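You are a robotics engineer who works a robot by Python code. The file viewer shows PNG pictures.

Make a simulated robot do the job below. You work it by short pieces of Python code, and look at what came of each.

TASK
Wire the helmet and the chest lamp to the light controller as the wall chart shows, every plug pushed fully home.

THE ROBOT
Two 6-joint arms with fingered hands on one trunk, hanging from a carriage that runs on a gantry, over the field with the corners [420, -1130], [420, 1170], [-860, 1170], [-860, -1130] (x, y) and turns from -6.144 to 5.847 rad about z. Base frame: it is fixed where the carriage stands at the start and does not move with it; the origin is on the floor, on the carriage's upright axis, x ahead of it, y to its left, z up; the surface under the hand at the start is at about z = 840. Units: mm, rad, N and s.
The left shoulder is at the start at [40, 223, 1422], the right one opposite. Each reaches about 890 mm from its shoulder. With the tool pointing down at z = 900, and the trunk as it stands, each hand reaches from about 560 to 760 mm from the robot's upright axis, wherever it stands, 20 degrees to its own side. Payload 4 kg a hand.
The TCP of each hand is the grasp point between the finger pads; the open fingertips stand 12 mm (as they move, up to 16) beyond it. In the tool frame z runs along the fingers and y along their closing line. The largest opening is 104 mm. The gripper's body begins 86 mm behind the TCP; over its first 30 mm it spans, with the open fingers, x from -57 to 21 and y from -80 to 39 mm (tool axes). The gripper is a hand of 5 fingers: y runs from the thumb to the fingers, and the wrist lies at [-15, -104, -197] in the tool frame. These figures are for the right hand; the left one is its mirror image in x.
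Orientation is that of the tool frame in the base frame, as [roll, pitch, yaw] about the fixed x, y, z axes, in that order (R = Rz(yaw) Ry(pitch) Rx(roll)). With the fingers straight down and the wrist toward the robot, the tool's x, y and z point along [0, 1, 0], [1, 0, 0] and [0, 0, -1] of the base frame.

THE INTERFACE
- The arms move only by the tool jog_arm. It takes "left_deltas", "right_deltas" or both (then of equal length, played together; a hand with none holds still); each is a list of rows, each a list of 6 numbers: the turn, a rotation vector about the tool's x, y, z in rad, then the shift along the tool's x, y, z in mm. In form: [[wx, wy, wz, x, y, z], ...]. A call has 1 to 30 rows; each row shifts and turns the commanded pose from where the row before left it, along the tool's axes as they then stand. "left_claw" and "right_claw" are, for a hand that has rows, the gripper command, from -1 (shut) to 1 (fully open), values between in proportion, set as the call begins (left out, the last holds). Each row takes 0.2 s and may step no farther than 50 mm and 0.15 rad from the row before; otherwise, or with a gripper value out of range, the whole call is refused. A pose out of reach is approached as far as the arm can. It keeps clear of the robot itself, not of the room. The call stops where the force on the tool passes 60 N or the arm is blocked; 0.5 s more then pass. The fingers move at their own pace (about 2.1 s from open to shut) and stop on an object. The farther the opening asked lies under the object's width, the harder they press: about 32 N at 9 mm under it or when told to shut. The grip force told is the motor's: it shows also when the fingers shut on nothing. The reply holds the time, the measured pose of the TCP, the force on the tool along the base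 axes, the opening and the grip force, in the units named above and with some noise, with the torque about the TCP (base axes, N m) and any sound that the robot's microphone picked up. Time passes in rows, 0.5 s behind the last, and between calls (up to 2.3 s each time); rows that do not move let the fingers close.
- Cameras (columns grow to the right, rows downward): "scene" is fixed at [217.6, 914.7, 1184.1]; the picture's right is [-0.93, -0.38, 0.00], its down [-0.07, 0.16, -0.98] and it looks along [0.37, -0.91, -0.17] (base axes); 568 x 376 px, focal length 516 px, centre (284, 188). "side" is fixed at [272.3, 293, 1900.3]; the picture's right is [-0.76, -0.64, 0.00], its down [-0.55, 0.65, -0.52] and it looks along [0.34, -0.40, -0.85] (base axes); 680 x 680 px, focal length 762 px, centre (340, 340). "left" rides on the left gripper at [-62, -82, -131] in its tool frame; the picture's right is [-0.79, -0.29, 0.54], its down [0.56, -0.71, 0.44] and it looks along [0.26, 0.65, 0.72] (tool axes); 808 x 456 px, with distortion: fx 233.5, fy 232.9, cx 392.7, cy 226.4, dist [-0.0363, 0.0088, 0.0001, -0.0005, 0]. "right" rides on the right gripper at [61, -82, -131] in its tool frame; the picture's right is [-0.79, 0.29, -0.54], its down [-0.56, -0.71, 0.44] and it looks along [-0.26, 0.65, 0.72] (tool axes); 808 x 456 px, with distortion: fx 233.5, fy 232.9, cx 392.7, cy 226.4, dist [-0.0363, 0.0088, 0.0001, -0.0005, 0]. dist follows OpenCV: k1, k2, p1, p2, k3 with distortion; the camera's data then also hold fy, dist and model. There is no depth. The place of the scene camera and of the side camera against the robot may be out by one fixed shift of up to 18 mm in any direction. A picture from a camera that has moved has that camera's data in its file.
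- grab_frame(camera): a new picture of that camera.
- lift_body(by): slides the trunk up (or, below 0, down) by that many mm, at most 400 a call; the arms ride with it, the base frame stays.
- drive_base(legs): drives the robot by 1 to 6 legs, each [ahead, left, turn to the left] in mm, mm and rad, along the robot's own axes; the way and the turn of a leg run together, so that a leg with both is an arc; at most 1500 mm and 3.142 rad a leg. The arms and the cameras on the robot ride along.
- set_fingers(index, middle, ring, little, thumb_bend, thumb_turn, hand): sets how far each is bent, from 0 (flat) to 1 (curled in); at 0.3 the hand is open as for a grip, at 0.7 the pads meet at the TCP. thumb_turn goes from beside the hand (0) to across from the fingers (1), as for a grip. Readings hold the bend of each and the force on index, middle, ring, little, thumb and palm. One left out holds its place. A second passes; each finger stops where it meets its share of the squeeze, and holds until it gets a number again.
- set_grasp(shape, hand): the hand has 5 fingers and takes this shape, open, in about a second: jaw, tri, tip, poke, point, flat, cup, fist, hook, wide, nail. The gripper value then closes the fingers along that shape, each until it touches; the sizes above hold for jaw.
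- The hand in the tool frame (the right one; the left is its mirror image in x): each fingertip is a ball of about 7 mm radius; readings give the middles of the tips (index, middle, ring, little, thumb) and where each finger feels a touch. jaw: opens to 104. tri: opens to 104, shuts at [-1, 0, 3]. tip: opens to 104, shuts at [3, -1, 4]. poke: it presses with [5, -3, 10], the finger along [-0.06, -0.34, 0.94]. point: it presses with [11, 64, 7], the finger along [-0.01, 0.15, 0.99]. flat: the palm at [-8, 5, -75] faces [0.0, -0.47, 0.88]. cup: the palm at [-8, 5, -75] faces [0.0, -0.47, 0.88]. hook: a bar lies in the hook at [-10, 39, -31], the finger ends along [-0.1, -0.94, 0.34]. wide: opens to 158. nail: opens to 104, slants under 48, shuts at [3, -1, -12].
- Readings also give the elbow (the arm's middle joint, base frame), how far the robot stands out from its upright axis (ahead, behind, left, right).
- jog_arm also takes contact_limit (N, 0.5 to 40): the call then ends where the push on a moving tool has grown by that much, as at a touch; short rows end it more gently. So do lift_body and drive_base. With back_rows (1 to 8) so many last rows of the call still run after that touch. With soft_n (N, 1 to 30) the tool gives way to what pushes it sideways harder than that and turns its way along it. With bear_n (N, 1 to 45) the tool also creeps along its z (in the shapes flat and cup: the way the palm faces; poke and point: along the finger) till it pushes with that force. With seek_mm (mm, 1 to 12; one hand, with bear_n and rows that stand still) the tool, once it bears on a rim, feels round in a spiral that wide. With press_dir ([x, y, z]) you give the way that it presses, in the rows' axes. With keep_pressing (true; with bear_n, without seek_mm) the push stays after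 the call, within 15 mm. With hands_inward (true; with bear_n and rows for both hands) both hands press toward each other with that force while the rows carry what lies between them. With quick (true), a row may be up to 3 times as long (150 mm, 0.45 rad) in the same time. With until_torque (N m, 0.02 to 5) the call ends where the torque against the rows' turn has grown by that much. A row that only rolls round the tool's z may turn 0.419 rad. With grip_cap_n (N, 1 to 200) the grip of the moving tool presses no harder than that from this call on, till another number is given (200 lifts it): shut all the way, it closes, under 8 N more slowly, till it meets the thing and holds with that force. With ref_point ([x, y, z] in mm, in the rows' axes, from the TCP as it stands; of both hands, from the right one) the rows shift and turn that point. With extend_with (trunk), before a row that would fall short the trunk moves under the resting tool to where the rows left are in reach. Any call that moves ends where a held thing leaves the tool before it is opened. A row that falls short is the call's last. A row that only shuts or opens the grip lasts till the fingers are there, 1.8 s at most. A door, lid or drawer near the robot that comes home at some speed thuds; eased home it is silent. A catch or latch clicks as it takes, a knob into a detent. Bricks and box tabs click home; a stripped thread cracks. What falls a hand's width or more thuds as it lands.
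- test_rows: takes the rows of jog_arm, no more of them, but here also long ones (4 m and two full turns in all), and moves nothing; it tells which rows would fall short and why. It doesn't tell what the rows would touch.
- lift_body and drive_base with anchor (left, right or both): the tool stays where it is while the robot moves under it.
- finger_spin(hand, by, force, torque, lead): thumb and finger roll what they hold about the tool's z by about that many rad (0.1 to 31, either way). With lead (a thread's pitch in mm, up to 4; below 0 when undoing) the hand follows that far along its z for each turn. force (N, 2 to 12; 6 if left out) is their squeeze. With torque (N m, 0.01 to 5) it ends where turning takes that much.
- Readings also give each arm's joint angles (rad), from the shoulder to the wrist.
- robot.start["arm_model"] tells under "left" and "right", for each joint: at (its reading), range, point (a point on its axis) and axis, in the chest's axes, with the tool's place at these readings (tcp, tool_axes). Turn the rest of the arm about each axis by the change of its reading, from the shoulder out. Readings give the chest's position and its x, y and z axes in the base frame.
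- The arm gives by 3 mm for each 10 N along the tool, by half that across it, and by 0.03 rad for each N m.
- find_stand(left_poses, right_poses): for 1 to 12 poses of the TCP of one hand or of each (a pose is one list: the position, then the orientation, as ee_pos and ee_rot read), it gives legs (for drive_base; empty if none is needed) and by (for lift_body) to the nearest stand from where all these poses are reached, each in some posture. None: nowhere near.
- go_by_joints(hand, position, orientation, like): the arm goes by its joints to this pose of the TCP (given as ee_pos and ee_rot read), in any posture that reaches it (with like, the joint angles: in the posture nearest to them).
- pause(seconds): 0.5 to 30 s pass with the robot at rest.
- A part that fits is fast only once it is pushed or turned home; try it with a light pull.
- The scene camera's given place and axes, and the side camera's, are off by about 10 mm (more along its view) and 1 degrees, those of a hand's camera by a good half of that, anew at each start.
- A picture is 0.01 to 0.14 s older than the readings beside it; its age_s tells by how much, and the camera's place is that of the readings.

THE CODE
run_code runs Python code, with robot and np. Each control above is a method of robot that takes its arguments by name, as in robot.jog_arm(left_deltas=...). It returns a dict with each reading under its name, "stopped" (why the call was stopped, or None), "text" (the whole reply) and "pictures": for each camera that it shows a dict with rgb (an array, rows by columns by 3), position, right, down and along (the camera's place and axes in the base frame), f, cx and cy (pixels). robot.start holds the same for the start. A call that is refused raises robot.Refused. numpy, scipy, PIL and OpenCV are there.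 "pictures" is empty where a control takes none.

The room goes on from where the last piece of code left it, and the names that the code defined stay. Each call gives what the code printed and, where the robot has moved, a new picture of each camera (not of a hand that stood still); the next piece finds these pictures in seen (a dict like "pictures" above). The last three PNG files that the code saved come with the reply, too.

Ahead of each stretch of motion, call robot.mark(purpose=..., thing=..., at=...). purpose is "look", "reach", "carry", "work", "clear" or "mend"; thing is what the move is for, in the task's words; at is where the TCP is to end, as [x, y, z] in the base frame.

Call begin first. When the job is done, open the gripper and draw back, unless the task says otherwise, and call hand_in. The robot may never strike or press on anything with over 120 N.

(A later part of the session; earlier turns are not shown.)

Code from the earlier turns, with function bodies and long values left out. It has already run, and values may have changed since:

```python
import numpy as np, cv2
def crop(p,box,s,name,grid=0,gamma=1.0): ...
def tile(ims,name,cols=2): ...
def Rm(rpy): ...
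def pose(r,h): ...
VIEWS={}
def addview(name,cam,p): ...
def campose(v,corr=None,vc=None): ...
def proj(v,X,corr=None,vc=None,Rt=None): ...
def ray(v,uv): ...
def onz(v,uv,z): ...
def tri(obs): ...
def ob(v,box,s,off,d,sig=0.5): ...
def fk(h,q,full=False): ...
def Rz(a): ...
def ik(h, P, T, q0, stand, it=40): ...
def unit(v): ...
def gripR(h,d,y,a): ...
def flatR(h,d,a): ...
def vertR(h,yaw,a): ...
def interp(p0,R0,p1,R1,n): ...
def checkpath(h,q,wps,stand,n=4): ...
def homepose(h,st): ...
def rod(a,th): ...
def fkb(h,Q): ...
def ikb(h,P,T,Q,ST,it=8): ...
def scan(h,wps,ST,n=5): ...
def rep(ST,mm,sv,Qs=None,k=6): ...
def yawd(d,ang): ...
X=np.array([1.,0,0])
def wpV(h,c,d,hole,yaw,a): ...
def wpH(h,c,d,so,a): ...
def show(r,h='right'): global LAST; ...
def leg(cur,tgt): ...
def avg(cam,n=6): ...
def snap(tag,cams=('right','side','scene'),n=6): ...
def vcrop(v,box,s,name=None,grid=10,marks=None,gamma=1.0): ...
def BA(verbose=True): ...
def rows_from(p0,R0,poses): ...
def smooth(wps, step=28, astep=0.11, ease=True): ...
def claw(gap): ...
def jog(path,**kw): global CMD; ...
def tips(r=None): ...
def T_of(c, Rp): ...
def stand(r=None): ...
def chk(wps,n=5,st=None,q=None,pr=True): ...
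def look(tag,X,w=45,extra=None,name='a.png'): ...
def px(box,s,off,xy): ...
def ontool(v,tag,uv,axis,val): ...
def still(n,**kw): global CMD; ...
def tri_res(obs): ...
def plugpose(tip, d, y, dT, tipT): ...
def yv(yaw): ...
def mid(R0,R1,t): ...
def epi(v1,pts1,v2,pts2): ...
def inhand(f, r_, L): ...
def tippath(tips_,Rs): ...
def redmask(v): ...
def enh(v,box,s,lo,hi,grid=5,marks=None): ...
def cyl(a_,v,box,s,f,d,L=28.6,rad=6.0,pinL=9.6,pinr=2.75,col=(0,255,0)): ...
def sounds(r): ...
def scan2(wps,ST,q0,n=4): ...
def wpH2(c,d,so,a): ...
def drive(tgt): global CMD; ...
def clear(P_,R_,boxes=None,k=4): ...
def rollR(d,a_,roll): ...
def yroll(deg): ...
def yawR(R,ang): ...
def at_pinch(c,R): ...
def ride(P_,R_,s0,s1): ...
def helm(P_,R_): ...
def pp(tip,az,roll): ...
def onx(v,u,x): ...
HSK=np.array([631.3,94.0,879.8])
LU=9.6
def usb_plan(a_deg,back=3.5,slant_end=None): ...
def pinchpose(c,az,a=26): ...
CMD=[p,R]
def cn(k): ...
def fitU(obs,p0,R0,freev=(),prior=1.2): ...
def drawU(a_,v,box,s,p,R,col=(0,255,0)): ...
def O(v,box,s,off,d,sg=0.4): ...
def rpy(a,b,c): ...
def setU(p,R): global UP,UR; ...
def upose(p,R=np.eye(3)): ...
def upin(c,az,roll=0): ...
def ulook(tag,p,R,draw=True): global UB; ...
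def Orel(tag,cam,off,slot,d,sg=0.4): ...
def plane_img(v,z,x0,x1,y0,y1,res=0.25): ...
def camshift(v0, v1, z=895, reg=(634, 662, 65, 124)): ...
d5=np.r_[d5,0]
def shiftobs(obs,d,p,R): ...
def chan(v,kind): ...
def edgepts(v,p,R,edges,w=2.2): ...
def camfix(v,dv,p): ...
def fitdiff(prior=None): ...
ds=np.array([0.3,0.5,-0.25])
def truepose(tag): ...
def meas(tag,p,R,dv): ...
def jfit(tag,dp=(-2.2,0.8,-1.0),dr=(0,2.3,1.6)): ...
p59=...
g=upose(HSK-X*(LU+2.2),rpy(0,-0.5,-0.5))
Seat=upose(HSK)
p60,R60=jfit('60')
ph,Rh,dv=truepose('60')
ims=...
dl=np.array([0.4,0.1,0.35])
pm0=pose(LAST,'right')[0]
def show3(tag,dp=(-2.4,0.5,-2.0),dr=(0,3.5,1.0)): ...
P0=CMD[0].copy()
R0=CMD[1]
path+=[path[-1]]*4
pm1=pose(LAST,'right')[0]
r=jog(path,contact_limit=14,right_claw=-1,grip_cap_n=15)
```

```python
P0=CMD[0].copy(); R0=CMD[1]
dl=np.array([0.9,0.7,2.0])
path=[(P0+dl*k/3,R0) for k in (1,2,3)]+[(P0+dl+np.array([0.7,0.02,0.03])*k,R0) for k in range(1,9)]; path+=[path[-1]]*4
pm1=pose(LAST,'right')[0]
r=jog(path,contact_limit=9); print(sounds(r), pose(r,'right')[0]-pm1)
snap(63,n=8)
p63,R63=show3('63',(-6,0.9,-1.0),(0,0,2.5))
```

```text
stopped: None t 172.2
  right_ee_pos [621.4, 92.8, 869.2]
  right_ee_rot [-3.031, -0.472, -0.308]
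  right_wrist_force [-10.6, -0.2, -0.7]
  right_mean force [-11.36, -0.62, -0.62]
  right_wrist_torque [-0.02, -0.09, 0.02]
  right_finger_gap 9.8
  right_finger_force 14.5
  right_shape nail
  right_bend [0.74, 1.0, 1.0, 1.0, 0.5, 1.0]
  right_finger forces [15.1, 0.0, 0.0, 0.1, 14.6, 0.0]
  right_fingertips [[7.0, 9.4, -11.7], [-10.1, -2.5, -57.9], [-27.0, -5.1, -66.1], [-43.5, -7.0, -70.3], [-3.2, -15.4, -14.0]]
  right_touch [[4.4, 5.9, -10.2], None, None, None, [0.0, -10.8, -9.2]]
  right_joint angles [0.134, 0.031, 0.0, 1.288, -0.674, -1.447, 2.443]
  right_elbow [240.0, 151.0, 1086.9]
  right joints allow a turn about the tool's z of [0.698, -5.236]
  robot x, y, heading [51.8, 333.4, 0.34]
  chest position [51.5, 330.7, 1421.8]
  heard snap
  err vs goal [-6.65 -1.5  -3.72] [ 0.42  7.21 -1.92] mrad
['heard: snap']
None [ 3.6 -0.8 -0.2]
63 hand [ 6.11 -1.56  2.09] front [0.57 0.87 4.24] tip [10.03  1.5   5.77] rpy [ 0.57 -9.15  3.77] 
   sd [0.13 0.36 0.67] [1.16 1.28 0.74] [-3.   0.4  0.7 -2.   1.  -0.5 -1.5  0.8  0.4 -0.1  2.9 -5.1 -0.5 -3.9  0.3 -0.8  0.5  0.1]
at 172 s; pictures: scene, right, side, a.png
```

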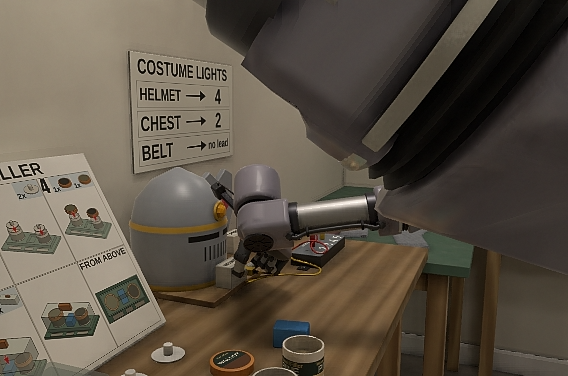

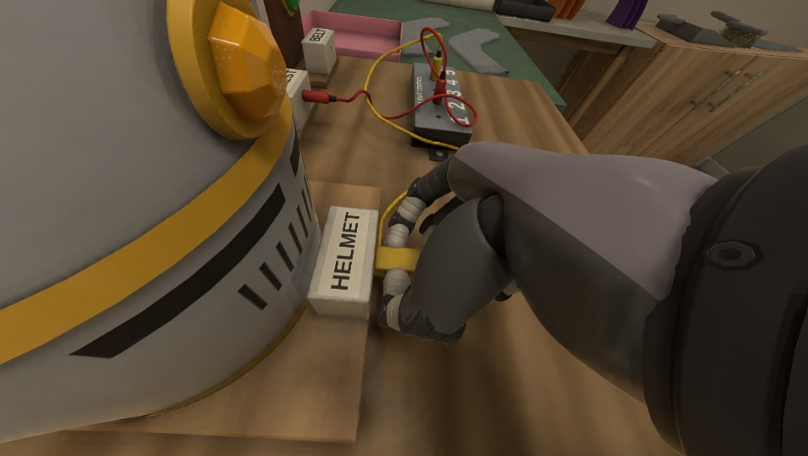

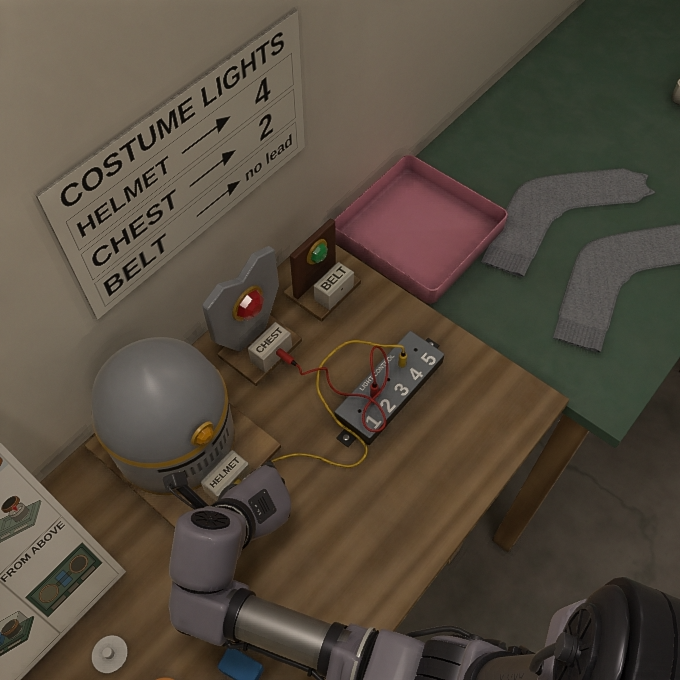

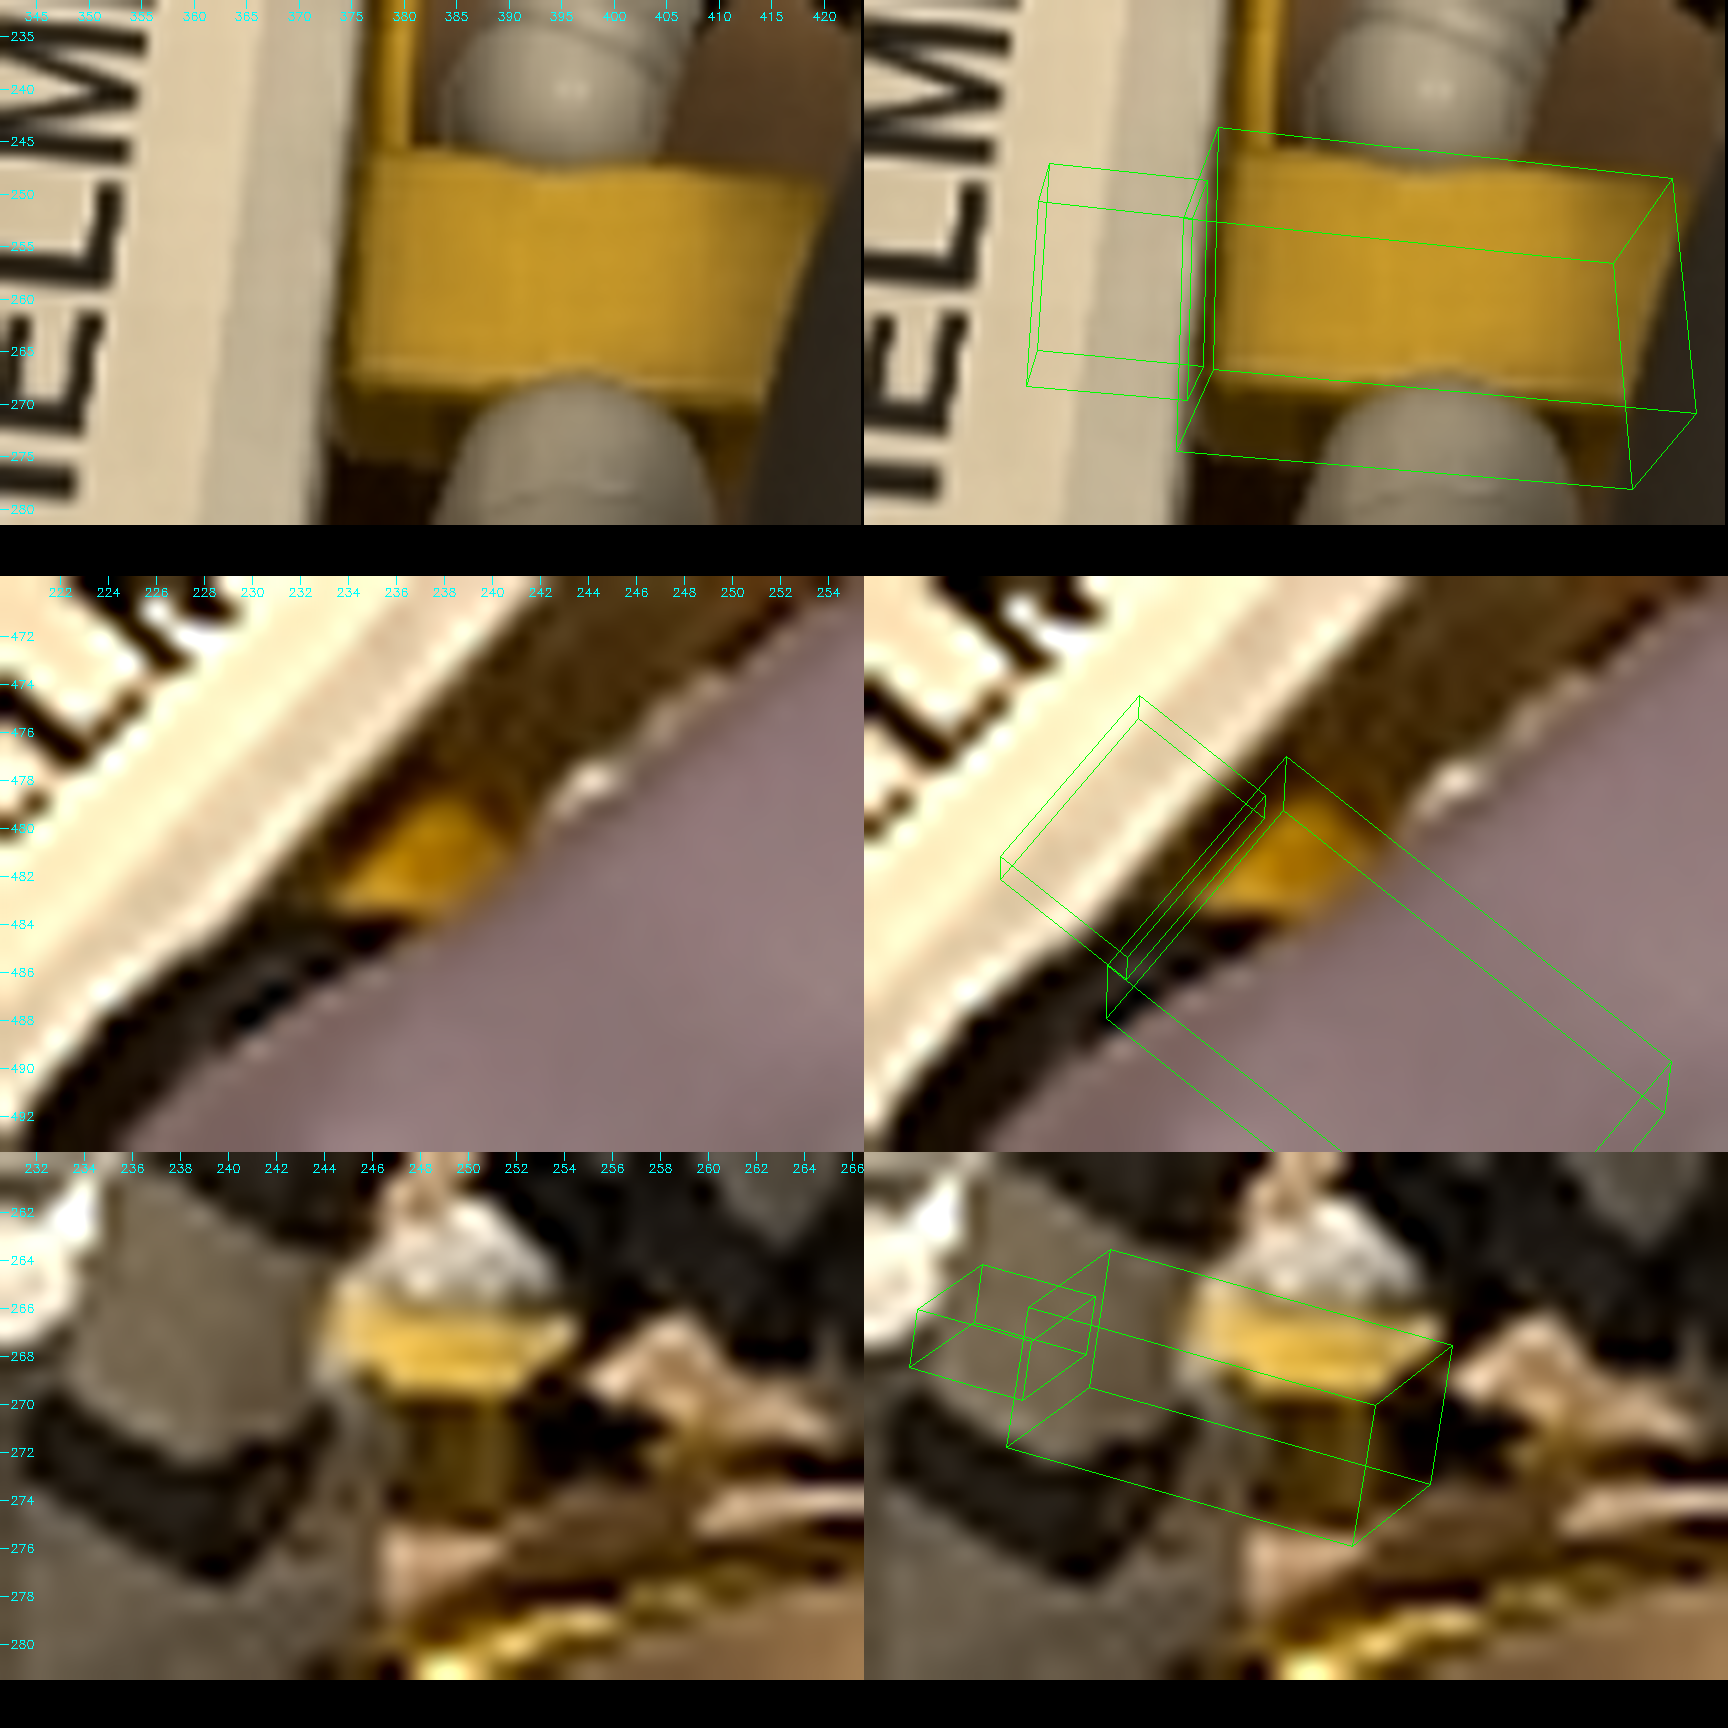

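```python
P0=CMD[0].copy(); R0=CMD[1]
path=[(P0+np.array([0.75,0.0,0.0])*k,R0) for k in range(1,4)]; path+=[path[-1]]*4
r=jog(path,contact_limit=9); print(sounds(r))
snap(64,n=8)
print(truepose('64')[0]-truepose('63')[0])
ims=[]
for v,bx_,s_,lo,hi in [('right',(342,232,424,282),10.5,10,200),('side',(220,470,256,494),24,30,130),('scene',(231,260,267,282),24,0,150)]:
    ims+=[enh(v+t,bx_,s_,lo,hi,2 if v!='right' else 5) for t in ('63','64')]
tile(ims,'a.png')
```

```text
stopped: None t 173.8
  right_ee_pos [624.3, 93.6, 870.1]
  right_ee_rot [-3.031, -0.473, -0.308]
  right_wrist_force [-14.9, -2.0, -1.4]
  right_mean force [-13.77, -1.91, -1.0]
  right_wrist_torque [0.02, -0.14, -0.01]
  right_finger_gap 9.9
  right_finger_force 14.9
  right_shape nail
  right_bend [0.74, 1.0, 1.0, 1.0, 0.5, 1.0]
  right_finger forces [16.1, 0.1, 0.0, 0.0, 14.4, 0.1]
  right_fingertips [[7.0, 9.4, -11.7], [-10.1, -2.5, -57.9], [-27.0, -5.1, -66.1], [-43.5, -7.0, -70.3], [-3.2, -15.4, -14.0]]
  right_touch [[3.6, 5.0, -9.7], None, None, None, [0.1, -10.5, -10.4]]
  right_joint angles [0.14, 0.033, 0.0, 1.279, -0.672, -1.445, 2.445]
  right_elbow [240.8, 153.3, 1086.2]
  right joints allow a turn about the tool's z of [0.698, -5.236]
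  robot x, y, heading [51.8, 333.4, 0.34]
  chest position [51.1, 330.6, 1421.8]
  err vs goal [-6.   -0.7  -2.82] [ 0.12  6.26 -1.92] mrad
[]
None
[ 1.   -0.01 -0.47]
at 174 s; pictures: scene, side, a.png
```

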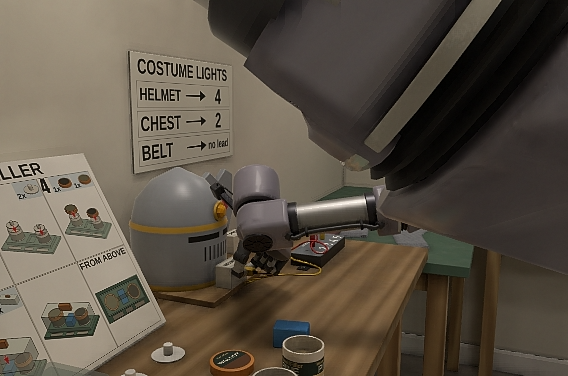

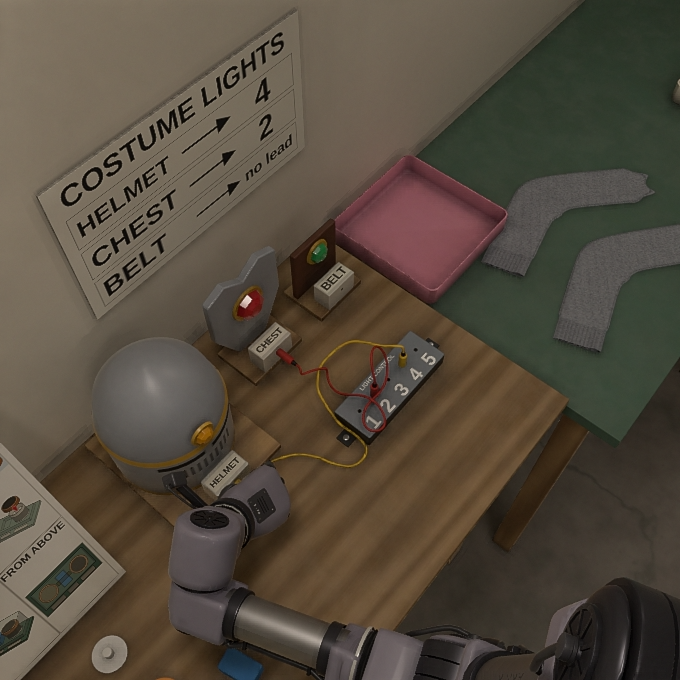

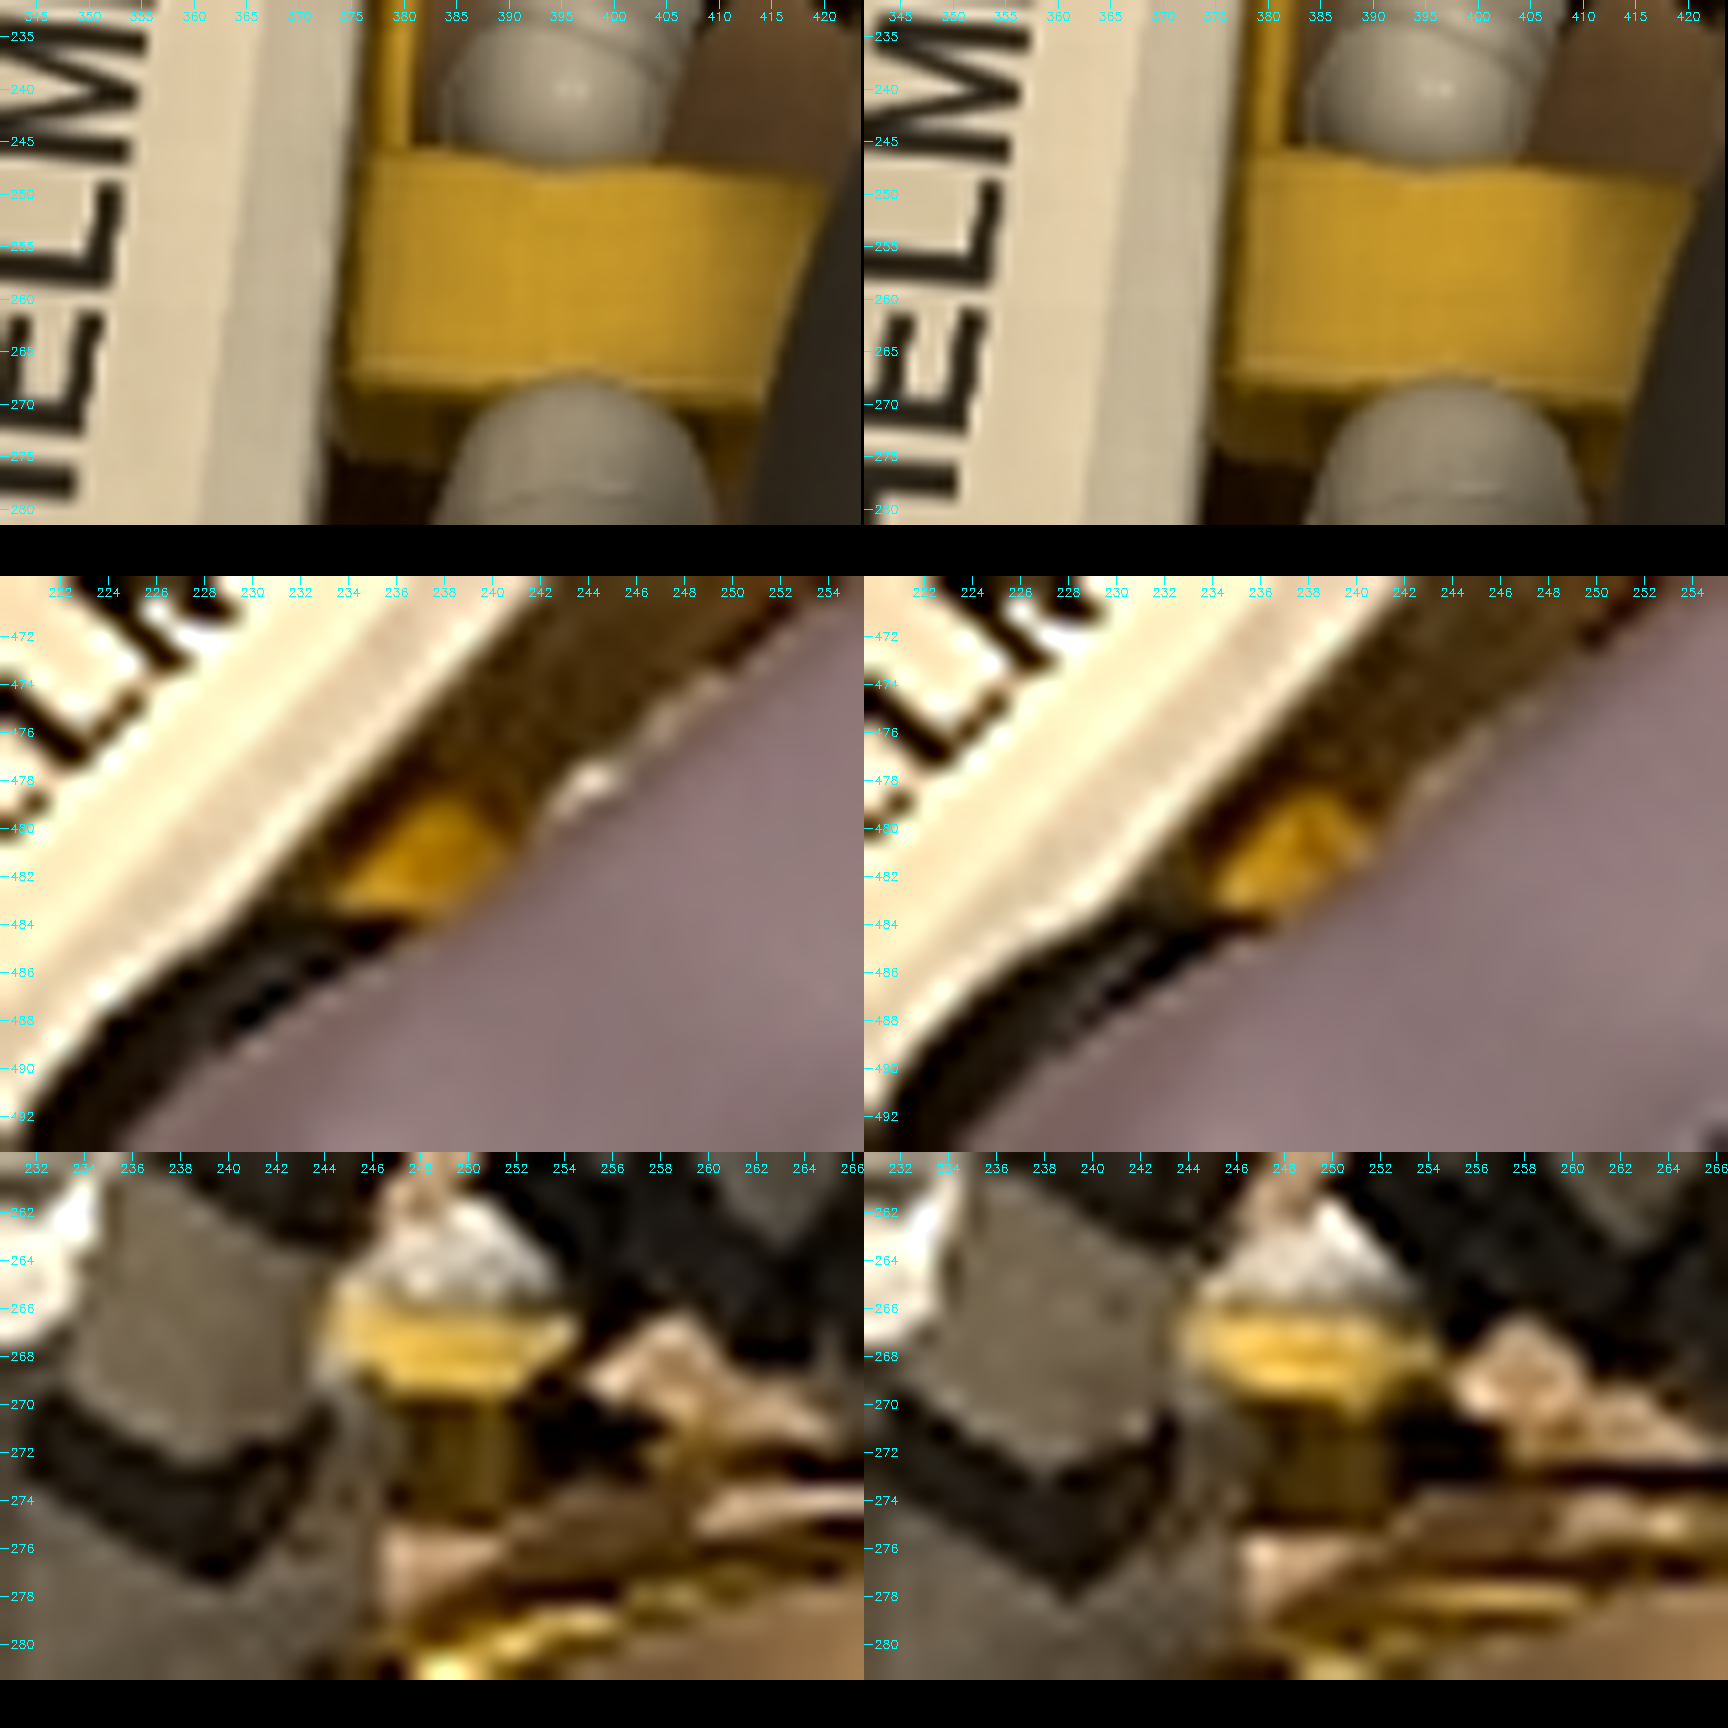

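```python
P0=CMD[0].copy(); R0=CMD[1]
path=[(P0+np.array([-11.5,-0.8,-1.8])*k/8,R0) for k in range(1,9)]; path+= [path[-1]]*3
r=jog(path); print(sounds(r))
snap(65,n=6)
ims=[]
for v,bx_,s_,lo,hi in [('right',(342,232,424,282),10.5,10,200),('scene',(231,260,267,282),24,0,150)]:
    ims+=[enh(v+t,bx_,s_,lo,hi,2 if v!='right' else 5) for t in ('64','65')]
tile(ims,'a.png')
```

```text
stopped: None t 176.1
  right_ee_pos [622.3, 92.8, 871.3]
  right_ee_rot [-3.028, -0.48, -0.306]
  right_wrist_force [4.1, -1.1, -2.2]
  right_mean force [3.21, -0.9, -2.11]
  right_wrist_torque [-0.03, 0.03, 0.01]
  right_finger_gap 8.6
  right_finger_force 15.2
  right_shape nail
  right_bend [0.74, 1.0, 1.0, 1.0, 0.5, 1.0]
  right_finger forces [14.1, 0.1, 0.1, 0.0, 13.4, 0.0]
  right_fingertips [[7.1, 10.3, -11.2], [-10.1, -2.5, -57.9], [-27.0, -5.1, -66.1], [-43.5, -7.0, -70.3], [-2.7, -14.8, -13.2]]
  right_touch [[3.7, 6.1, -9.0], None, None, None, [1.1, -10.3, -10.0]]
  right_joint angles [0.12, 0.03, 0.0, 1.3, -0.677, -1.442, 2.445]
  right_elbow [235.9, 149.6, 1085.2]
  right joints allow a turn about the tool's z of [0.698, -5.236]
  robot x, y, heading [51.8, 333.4, 0.34]
  chest position [52.5, 330.7, 1422.1]
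  err vs goal [ 3.5  -0.7   0.18] [ 0.54 -1.22  1.46] mrad
[]
None
at 176 s; pictures: scene, side, a.png
```

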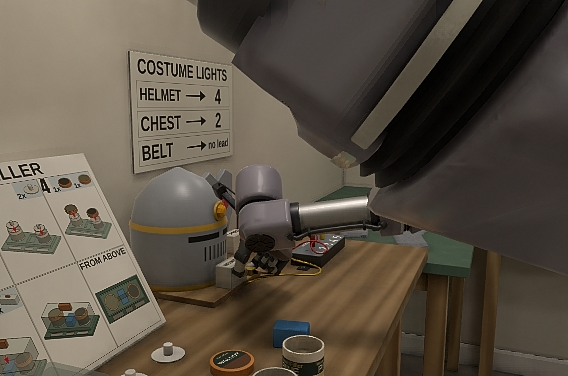

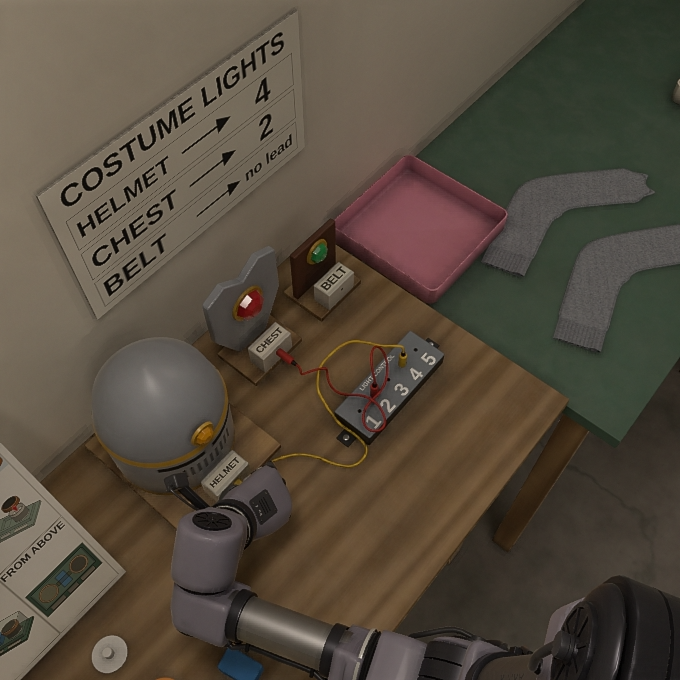

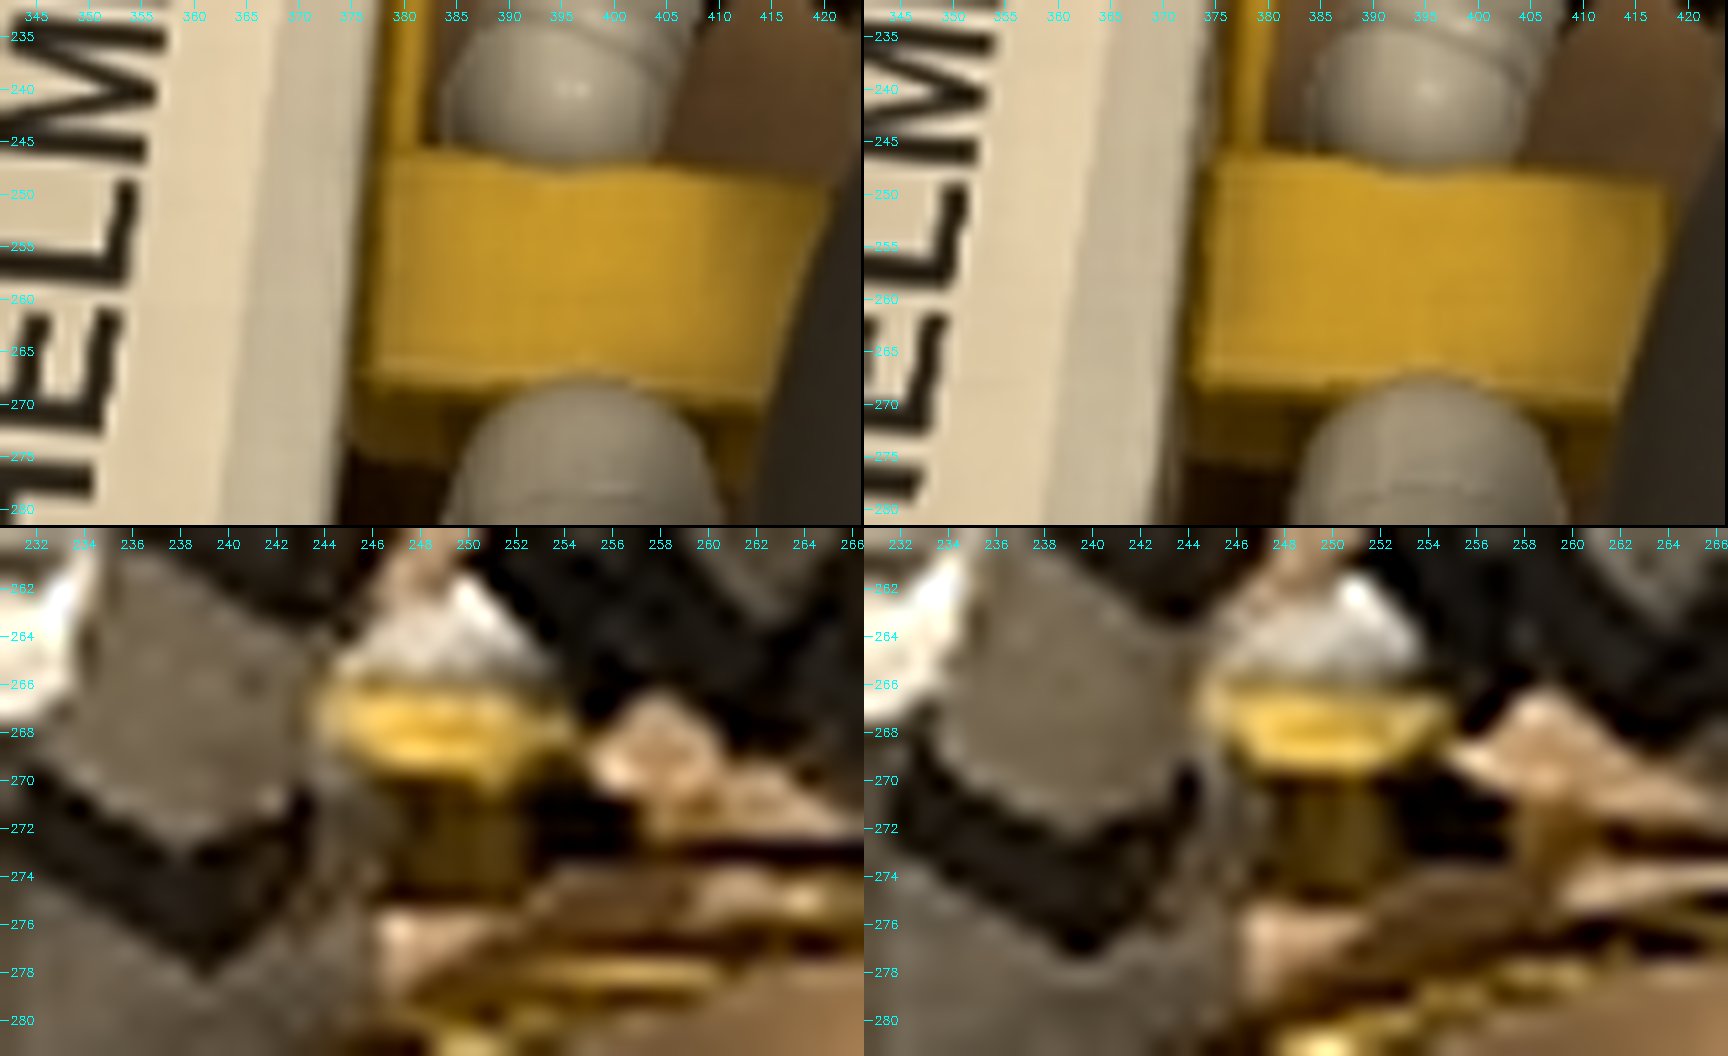

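```python
P0=CMD[0].copy(); R0=CMD[1]
r=jog([(P0+np.array([3.0,0,-0.9])*k/2,R0) for k in (1,2)])
P0=CMD[0].copy()
up=unit(np.array([-0.5,0.0,0.87]))
Pc=P0+up*95
robot.mark(purpose='clear',thing='USB plug of the yellow helmet lead',at=Pc.tolist())
path=[(P0,R0)]*3+[(P0+up*s,R0) for s in (2,6,13,23,36,51,66,80,90,95)]
r=jog(path,right_claw=claw(27)); print(sounds(r))
snap(66,n=12)
u=proj('right66',HSK); b=(int(u[0])-35,int(u[1])-28,int(u[0])+55,int(u[1])+28)
ims=[]
for v,bx_,s_,lo,hi in [('right',b,9.5,10,220),('side',(222,470,262,500),21,10,220),('scene',(229,256,269,284),21,0,200)]:
    ims+=[enh(v+'66',bx_,s_,lo,hi,5),drawU(enh(v+'66',bx_,s_,lo,hi,0),v+'66',np.array(bx_[:2]),s_,HSK+(ds if v!='right' else d5),np.eye(3))]
tile(ims,'a.png')
```

```text
stopped: None t 177.0
  right_ee_pos [621.7, 94.2, 869.1]
  right_ee_rot [-3.029, -0.477, -0.307]
  right_wrist_force [-2.6, -1.7, 1.8]
  right_wrist_torque [0.02, -0.02, 0.02]
  right_finger_gap 9.4
  right_finger_force 11.3
  right_shape nail
  right_bend [0.74, 1.0, 1.0, 1.0, 0.5, 1.0]
  right_finger forces [10.0, 0.1, 0.0, 0.0, 9.5, 0.1]
  right_fingertips [[7.1, 10.3, -11.2], [-9.7, -2.4, -59.1], [-27.4, -4.7, -65.7], [-41.9, -6.9, -70.7], [-2.7, -14.8, -13.2]]
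  right_touch [[4.6, 6.1, -10.3], None, None, None, [0.6, -9.3, -10.9]]
  right_joint angles [0.126, 0.03, 0.0, 1.293, -0.677, -1.442, 2.447]
  right_elbow [240.5, 145.6, 1085.4]
  right joints allow a turn about the tool's z of [0.698, -5.236]
  robot x, y, heading [51.7, 333.4, 0.34]
  chest position [51.7, 331.7, 1421.2]
  err vs goal [-0.1   0.7  -1.12] [ 0.6   1.91 -0.  ] mrad
stopped: None t 180.8
  right_ee_pos [575.5, 93.8, 952.7]
  right_ee_rot [-3.027, -0.476, -0.307]
  right_wrist_force [0.0, 0.8, -0.6]
  right_wrist_torque [-0.02, -0.02, 0.02]
  right_finger_gap 28.3
  right_finger_force 0.0
  right_shape nail
  right_bend [0.71, 0.93, 0.95, 0.96, 0.5, 1.0]
  right_finger forces [0.0, 0.0, 0.0, 0.0, 0.0, 0.1]
  right_fingertips [[7.9, 20.0, -12.4], [-9.8, -4.2, -46.6], [-25.9, -7.2, -55.4], [-42.2, -8.9, -61.9], [0.2, -21.5, -13.7]]
  right_joint angles [0.003, -0.005, 0.0, 1.705, -0.709, -1.669, 2.265]
  right_elbow [192.3, 148.0, 1077.0]
  right joints allow a turn about the tool's z of [0.698, -4.712]
  robot x, y, heading [51.8, 333.4, 0.34]
  chest position [52.0, 331.8, 1421.2]
  err vs goal [1.04 0.3  0.11] [2.6  2.32 0.92] mrad
[]
None
at 181 s; pictures: scene, right, side, a.png
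```

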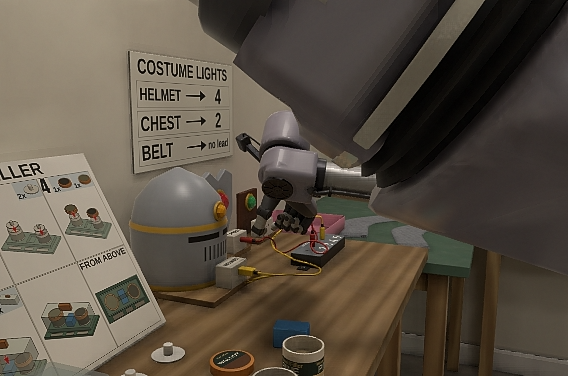

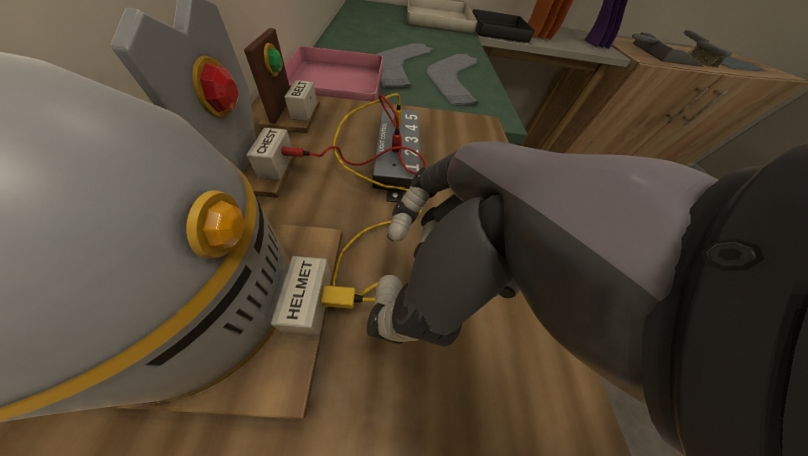

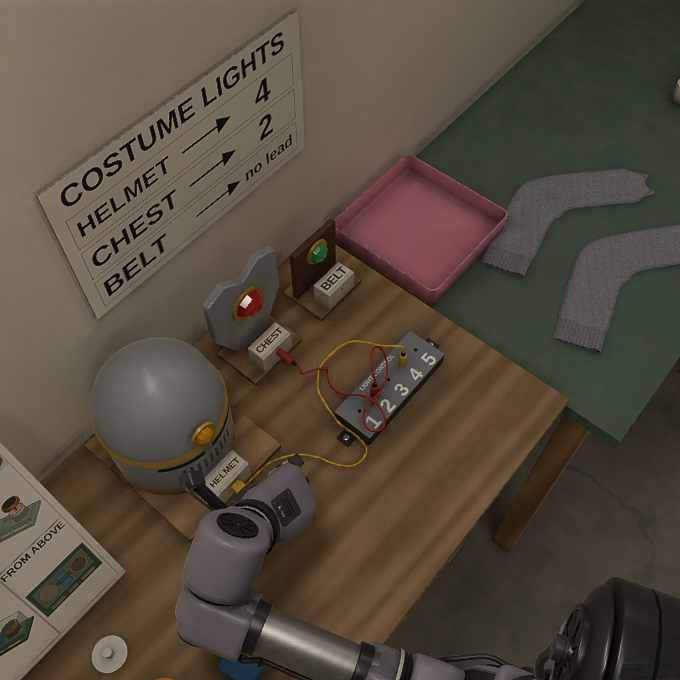

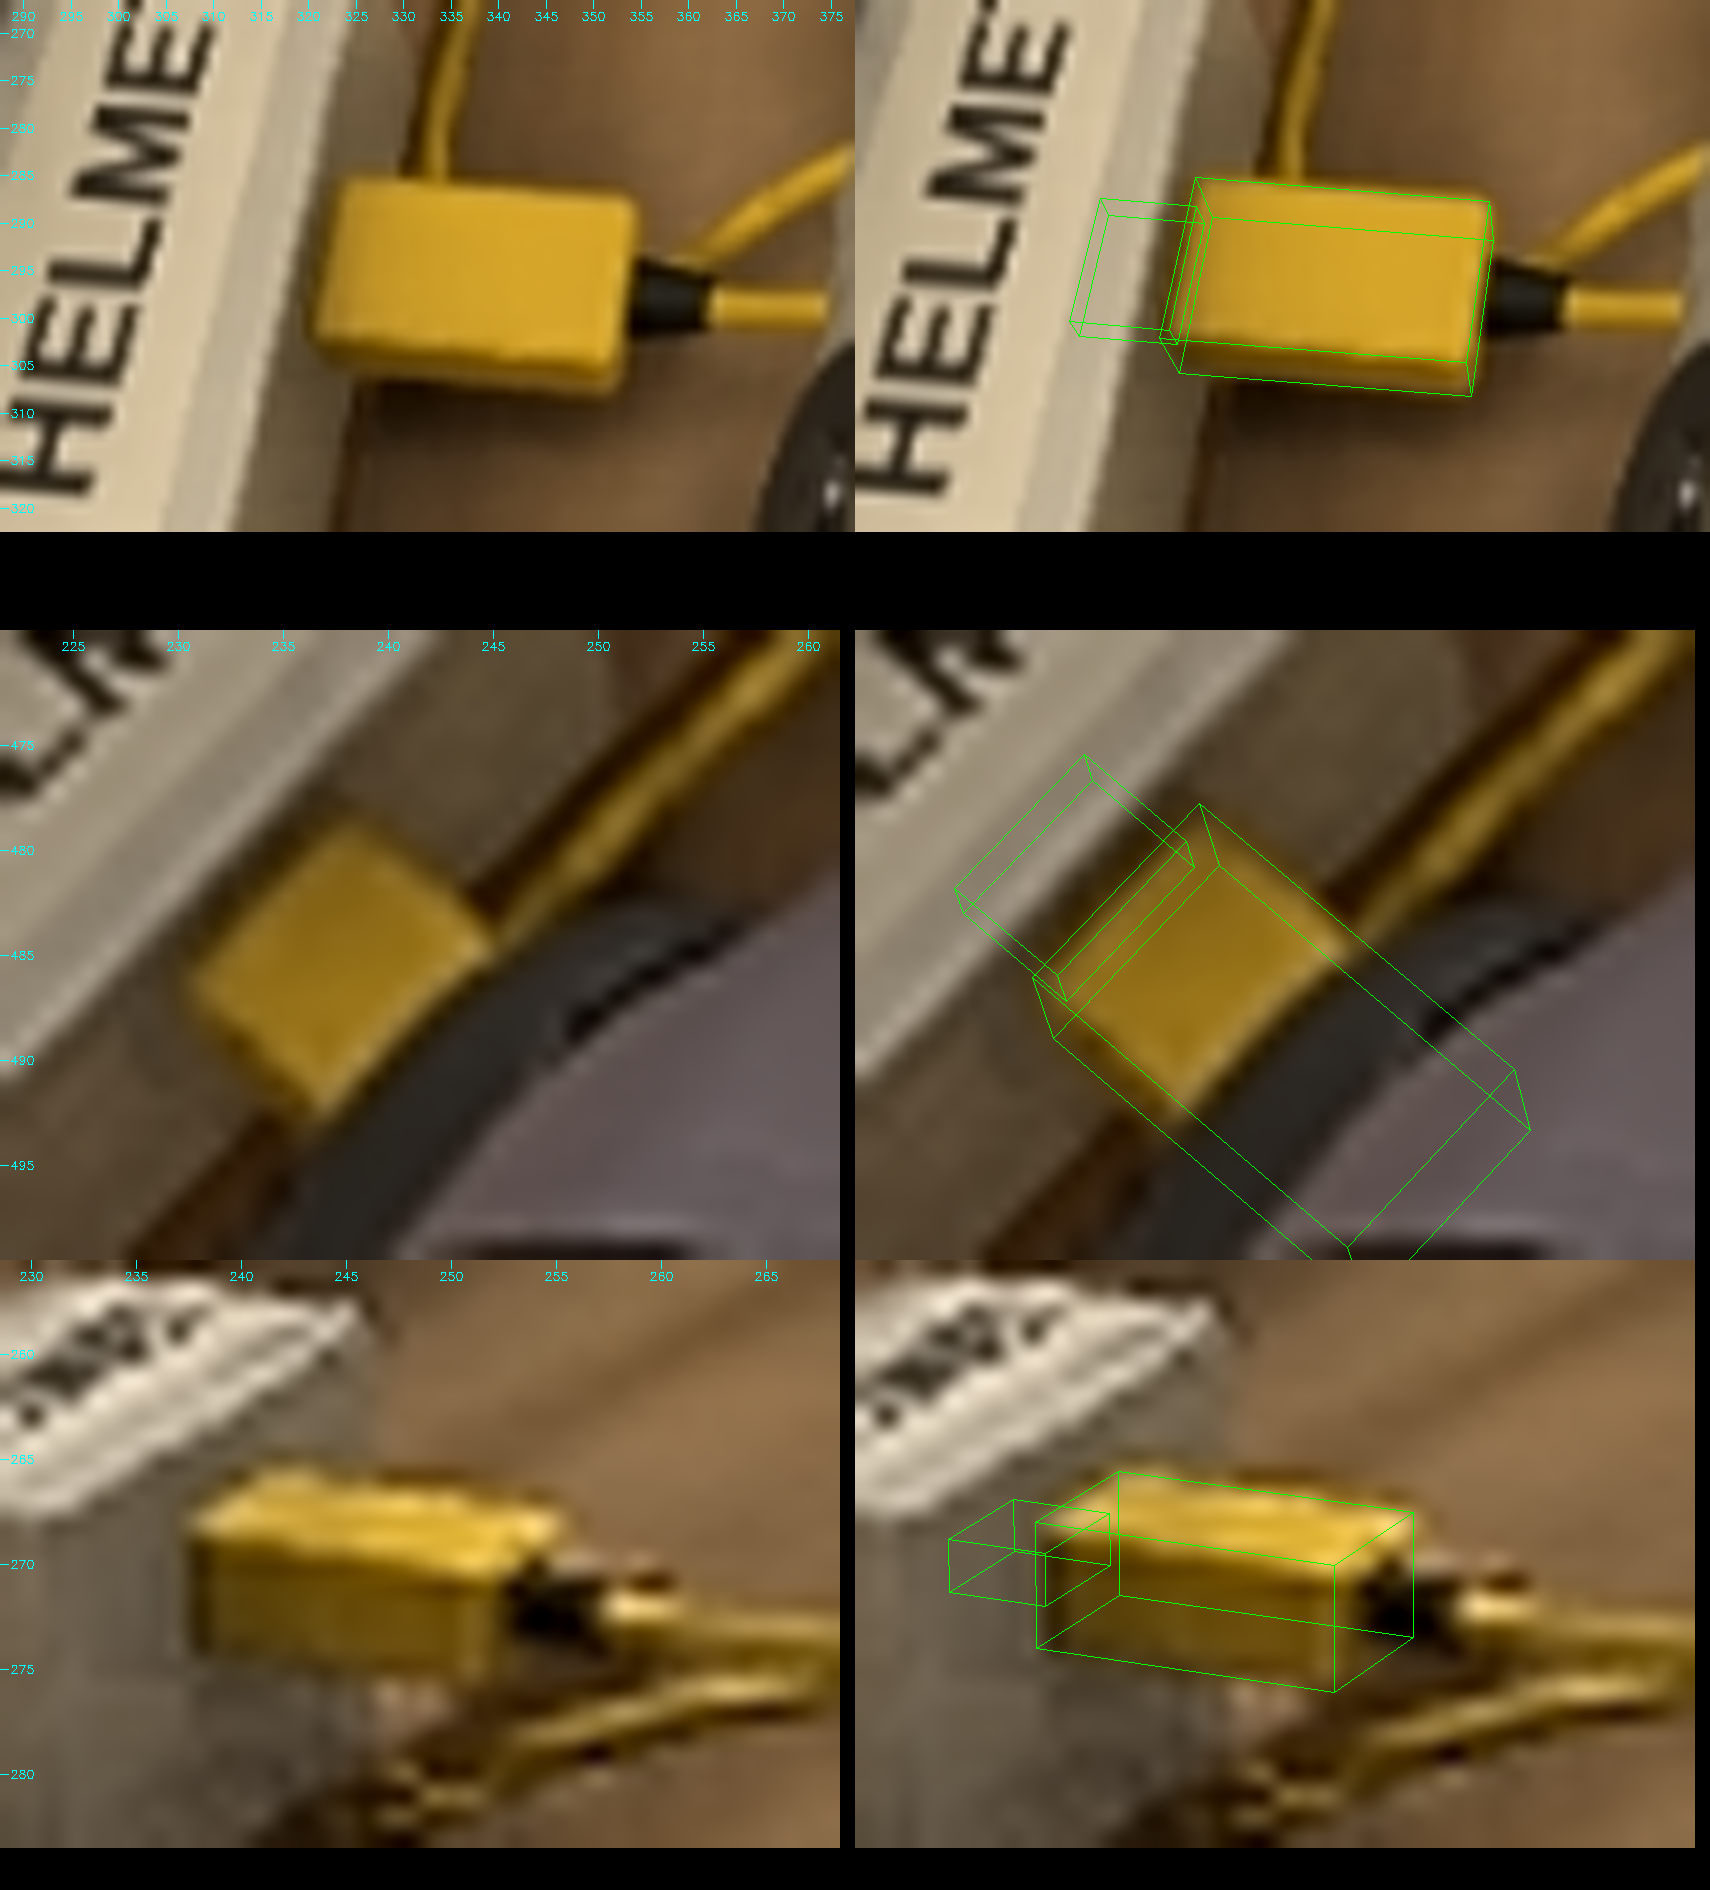

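```python
P0,R0=CMD
Pf=np.array([480.,95,1045]); robot.mark(purpose='clear',thing='wired helmet, chest lamp and light controller',at=Pf.tolist())
path=smooth([CMD,(Pf,R0)],16,0.1)
t=robot.test_rows(right_deltas=rows_from(P0,R0,path))['text']; print(t[:200])
if 'every row' in t: r=jog(path,right_claw=1); print(sounds(r))
snap(67,n=12)
def cy(v,bx_,s_,lo,hi):
    a=enh(v,bx_,s_,lo,hi,10)
    return a
a=cy('scene67',(225,205,345,285),7.5,0,200); b=cy('side67',(240,320,450,460),4.3,0,220)
c=enh('scene67',(300,220,335,252),19,0,180,5); c2=enh('scene33' if 'scene33' in VIEWS else 'scene37',(300,220,335,252),19,0,220,5)
d=enh('scene67',(232,230,262,250),30,0,180,5); d2=enh('scene49',(232,230,262,250),30,0,220,5)
tile([a,b,c,c2,d,d2],'a.png')
tile([np.clip(VIEWS['side0']['rgb'],0,255).astype(np.uint8),np.clip(VIEWS['side67']['rgb'],0,255).astype(np.uint8),np.clip(VIEWS['scene0']['rgb'],0,255).astype(np.uint8),np.clip(VIEWS['scene67']['rgb'],0,255).astype(np.uint8)],'b.png')
```

```text
every row is in reach
right fingertips at the last pose, as now bent (base frame): [[477.0, 74.0, 1058.0], [451.0, 103.0, 1083.0], [435.0, 110.0, 1083.0], [418.0, 117.0, 1082.0], [480.0, 116.0, 1060.0
stopped: None t 183.5
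  right_ee_pos [479.4, 95.4, 1046.9]
  right_ee_rot [-3.028, -0.478, -0.308]
  right_wrist_force [-0.2, -0.4, -0.6]
  right_wrist_torque [-0.01, 0.01, 0.01]
  right_finger_gap 98.1
  right_finger_force 0.0
  right_shape nail
  right_bend [0.3, 0.93, 0.95, 0.96, 0.34, 0.98]
  right_finger forces [0.1, 0.0, 0.0, 0.1, 0.0, 0.0]
  right_fingertips [[10.7, 58.5, 2.1], [-9.8, -4.2, -46.6], [-25.9, -7.2, -55.4], [-42.2, -8.9, -61.9], [-0.8, -58.7, 2.3]]
  right_joint angles [-0.152, -0.164, 0.0, 2.171, -0.902, -1.834, 1.991]
  right_elbow [125.7, 180.7, 1082.4]
  right joints allow a turn about the tool's z of [0.175, -0.175]
  robot x, y, heading [51.8, 333.4, 0.34]
  chest position [52.0, 331.8, 1421.2]
  err vs goal [-0.6  0.4  1.9] [ 1.15  0.68 -0.54] mrad
[]
None
at 183 s; pictures: scene, right, side, a.png, b.png
```

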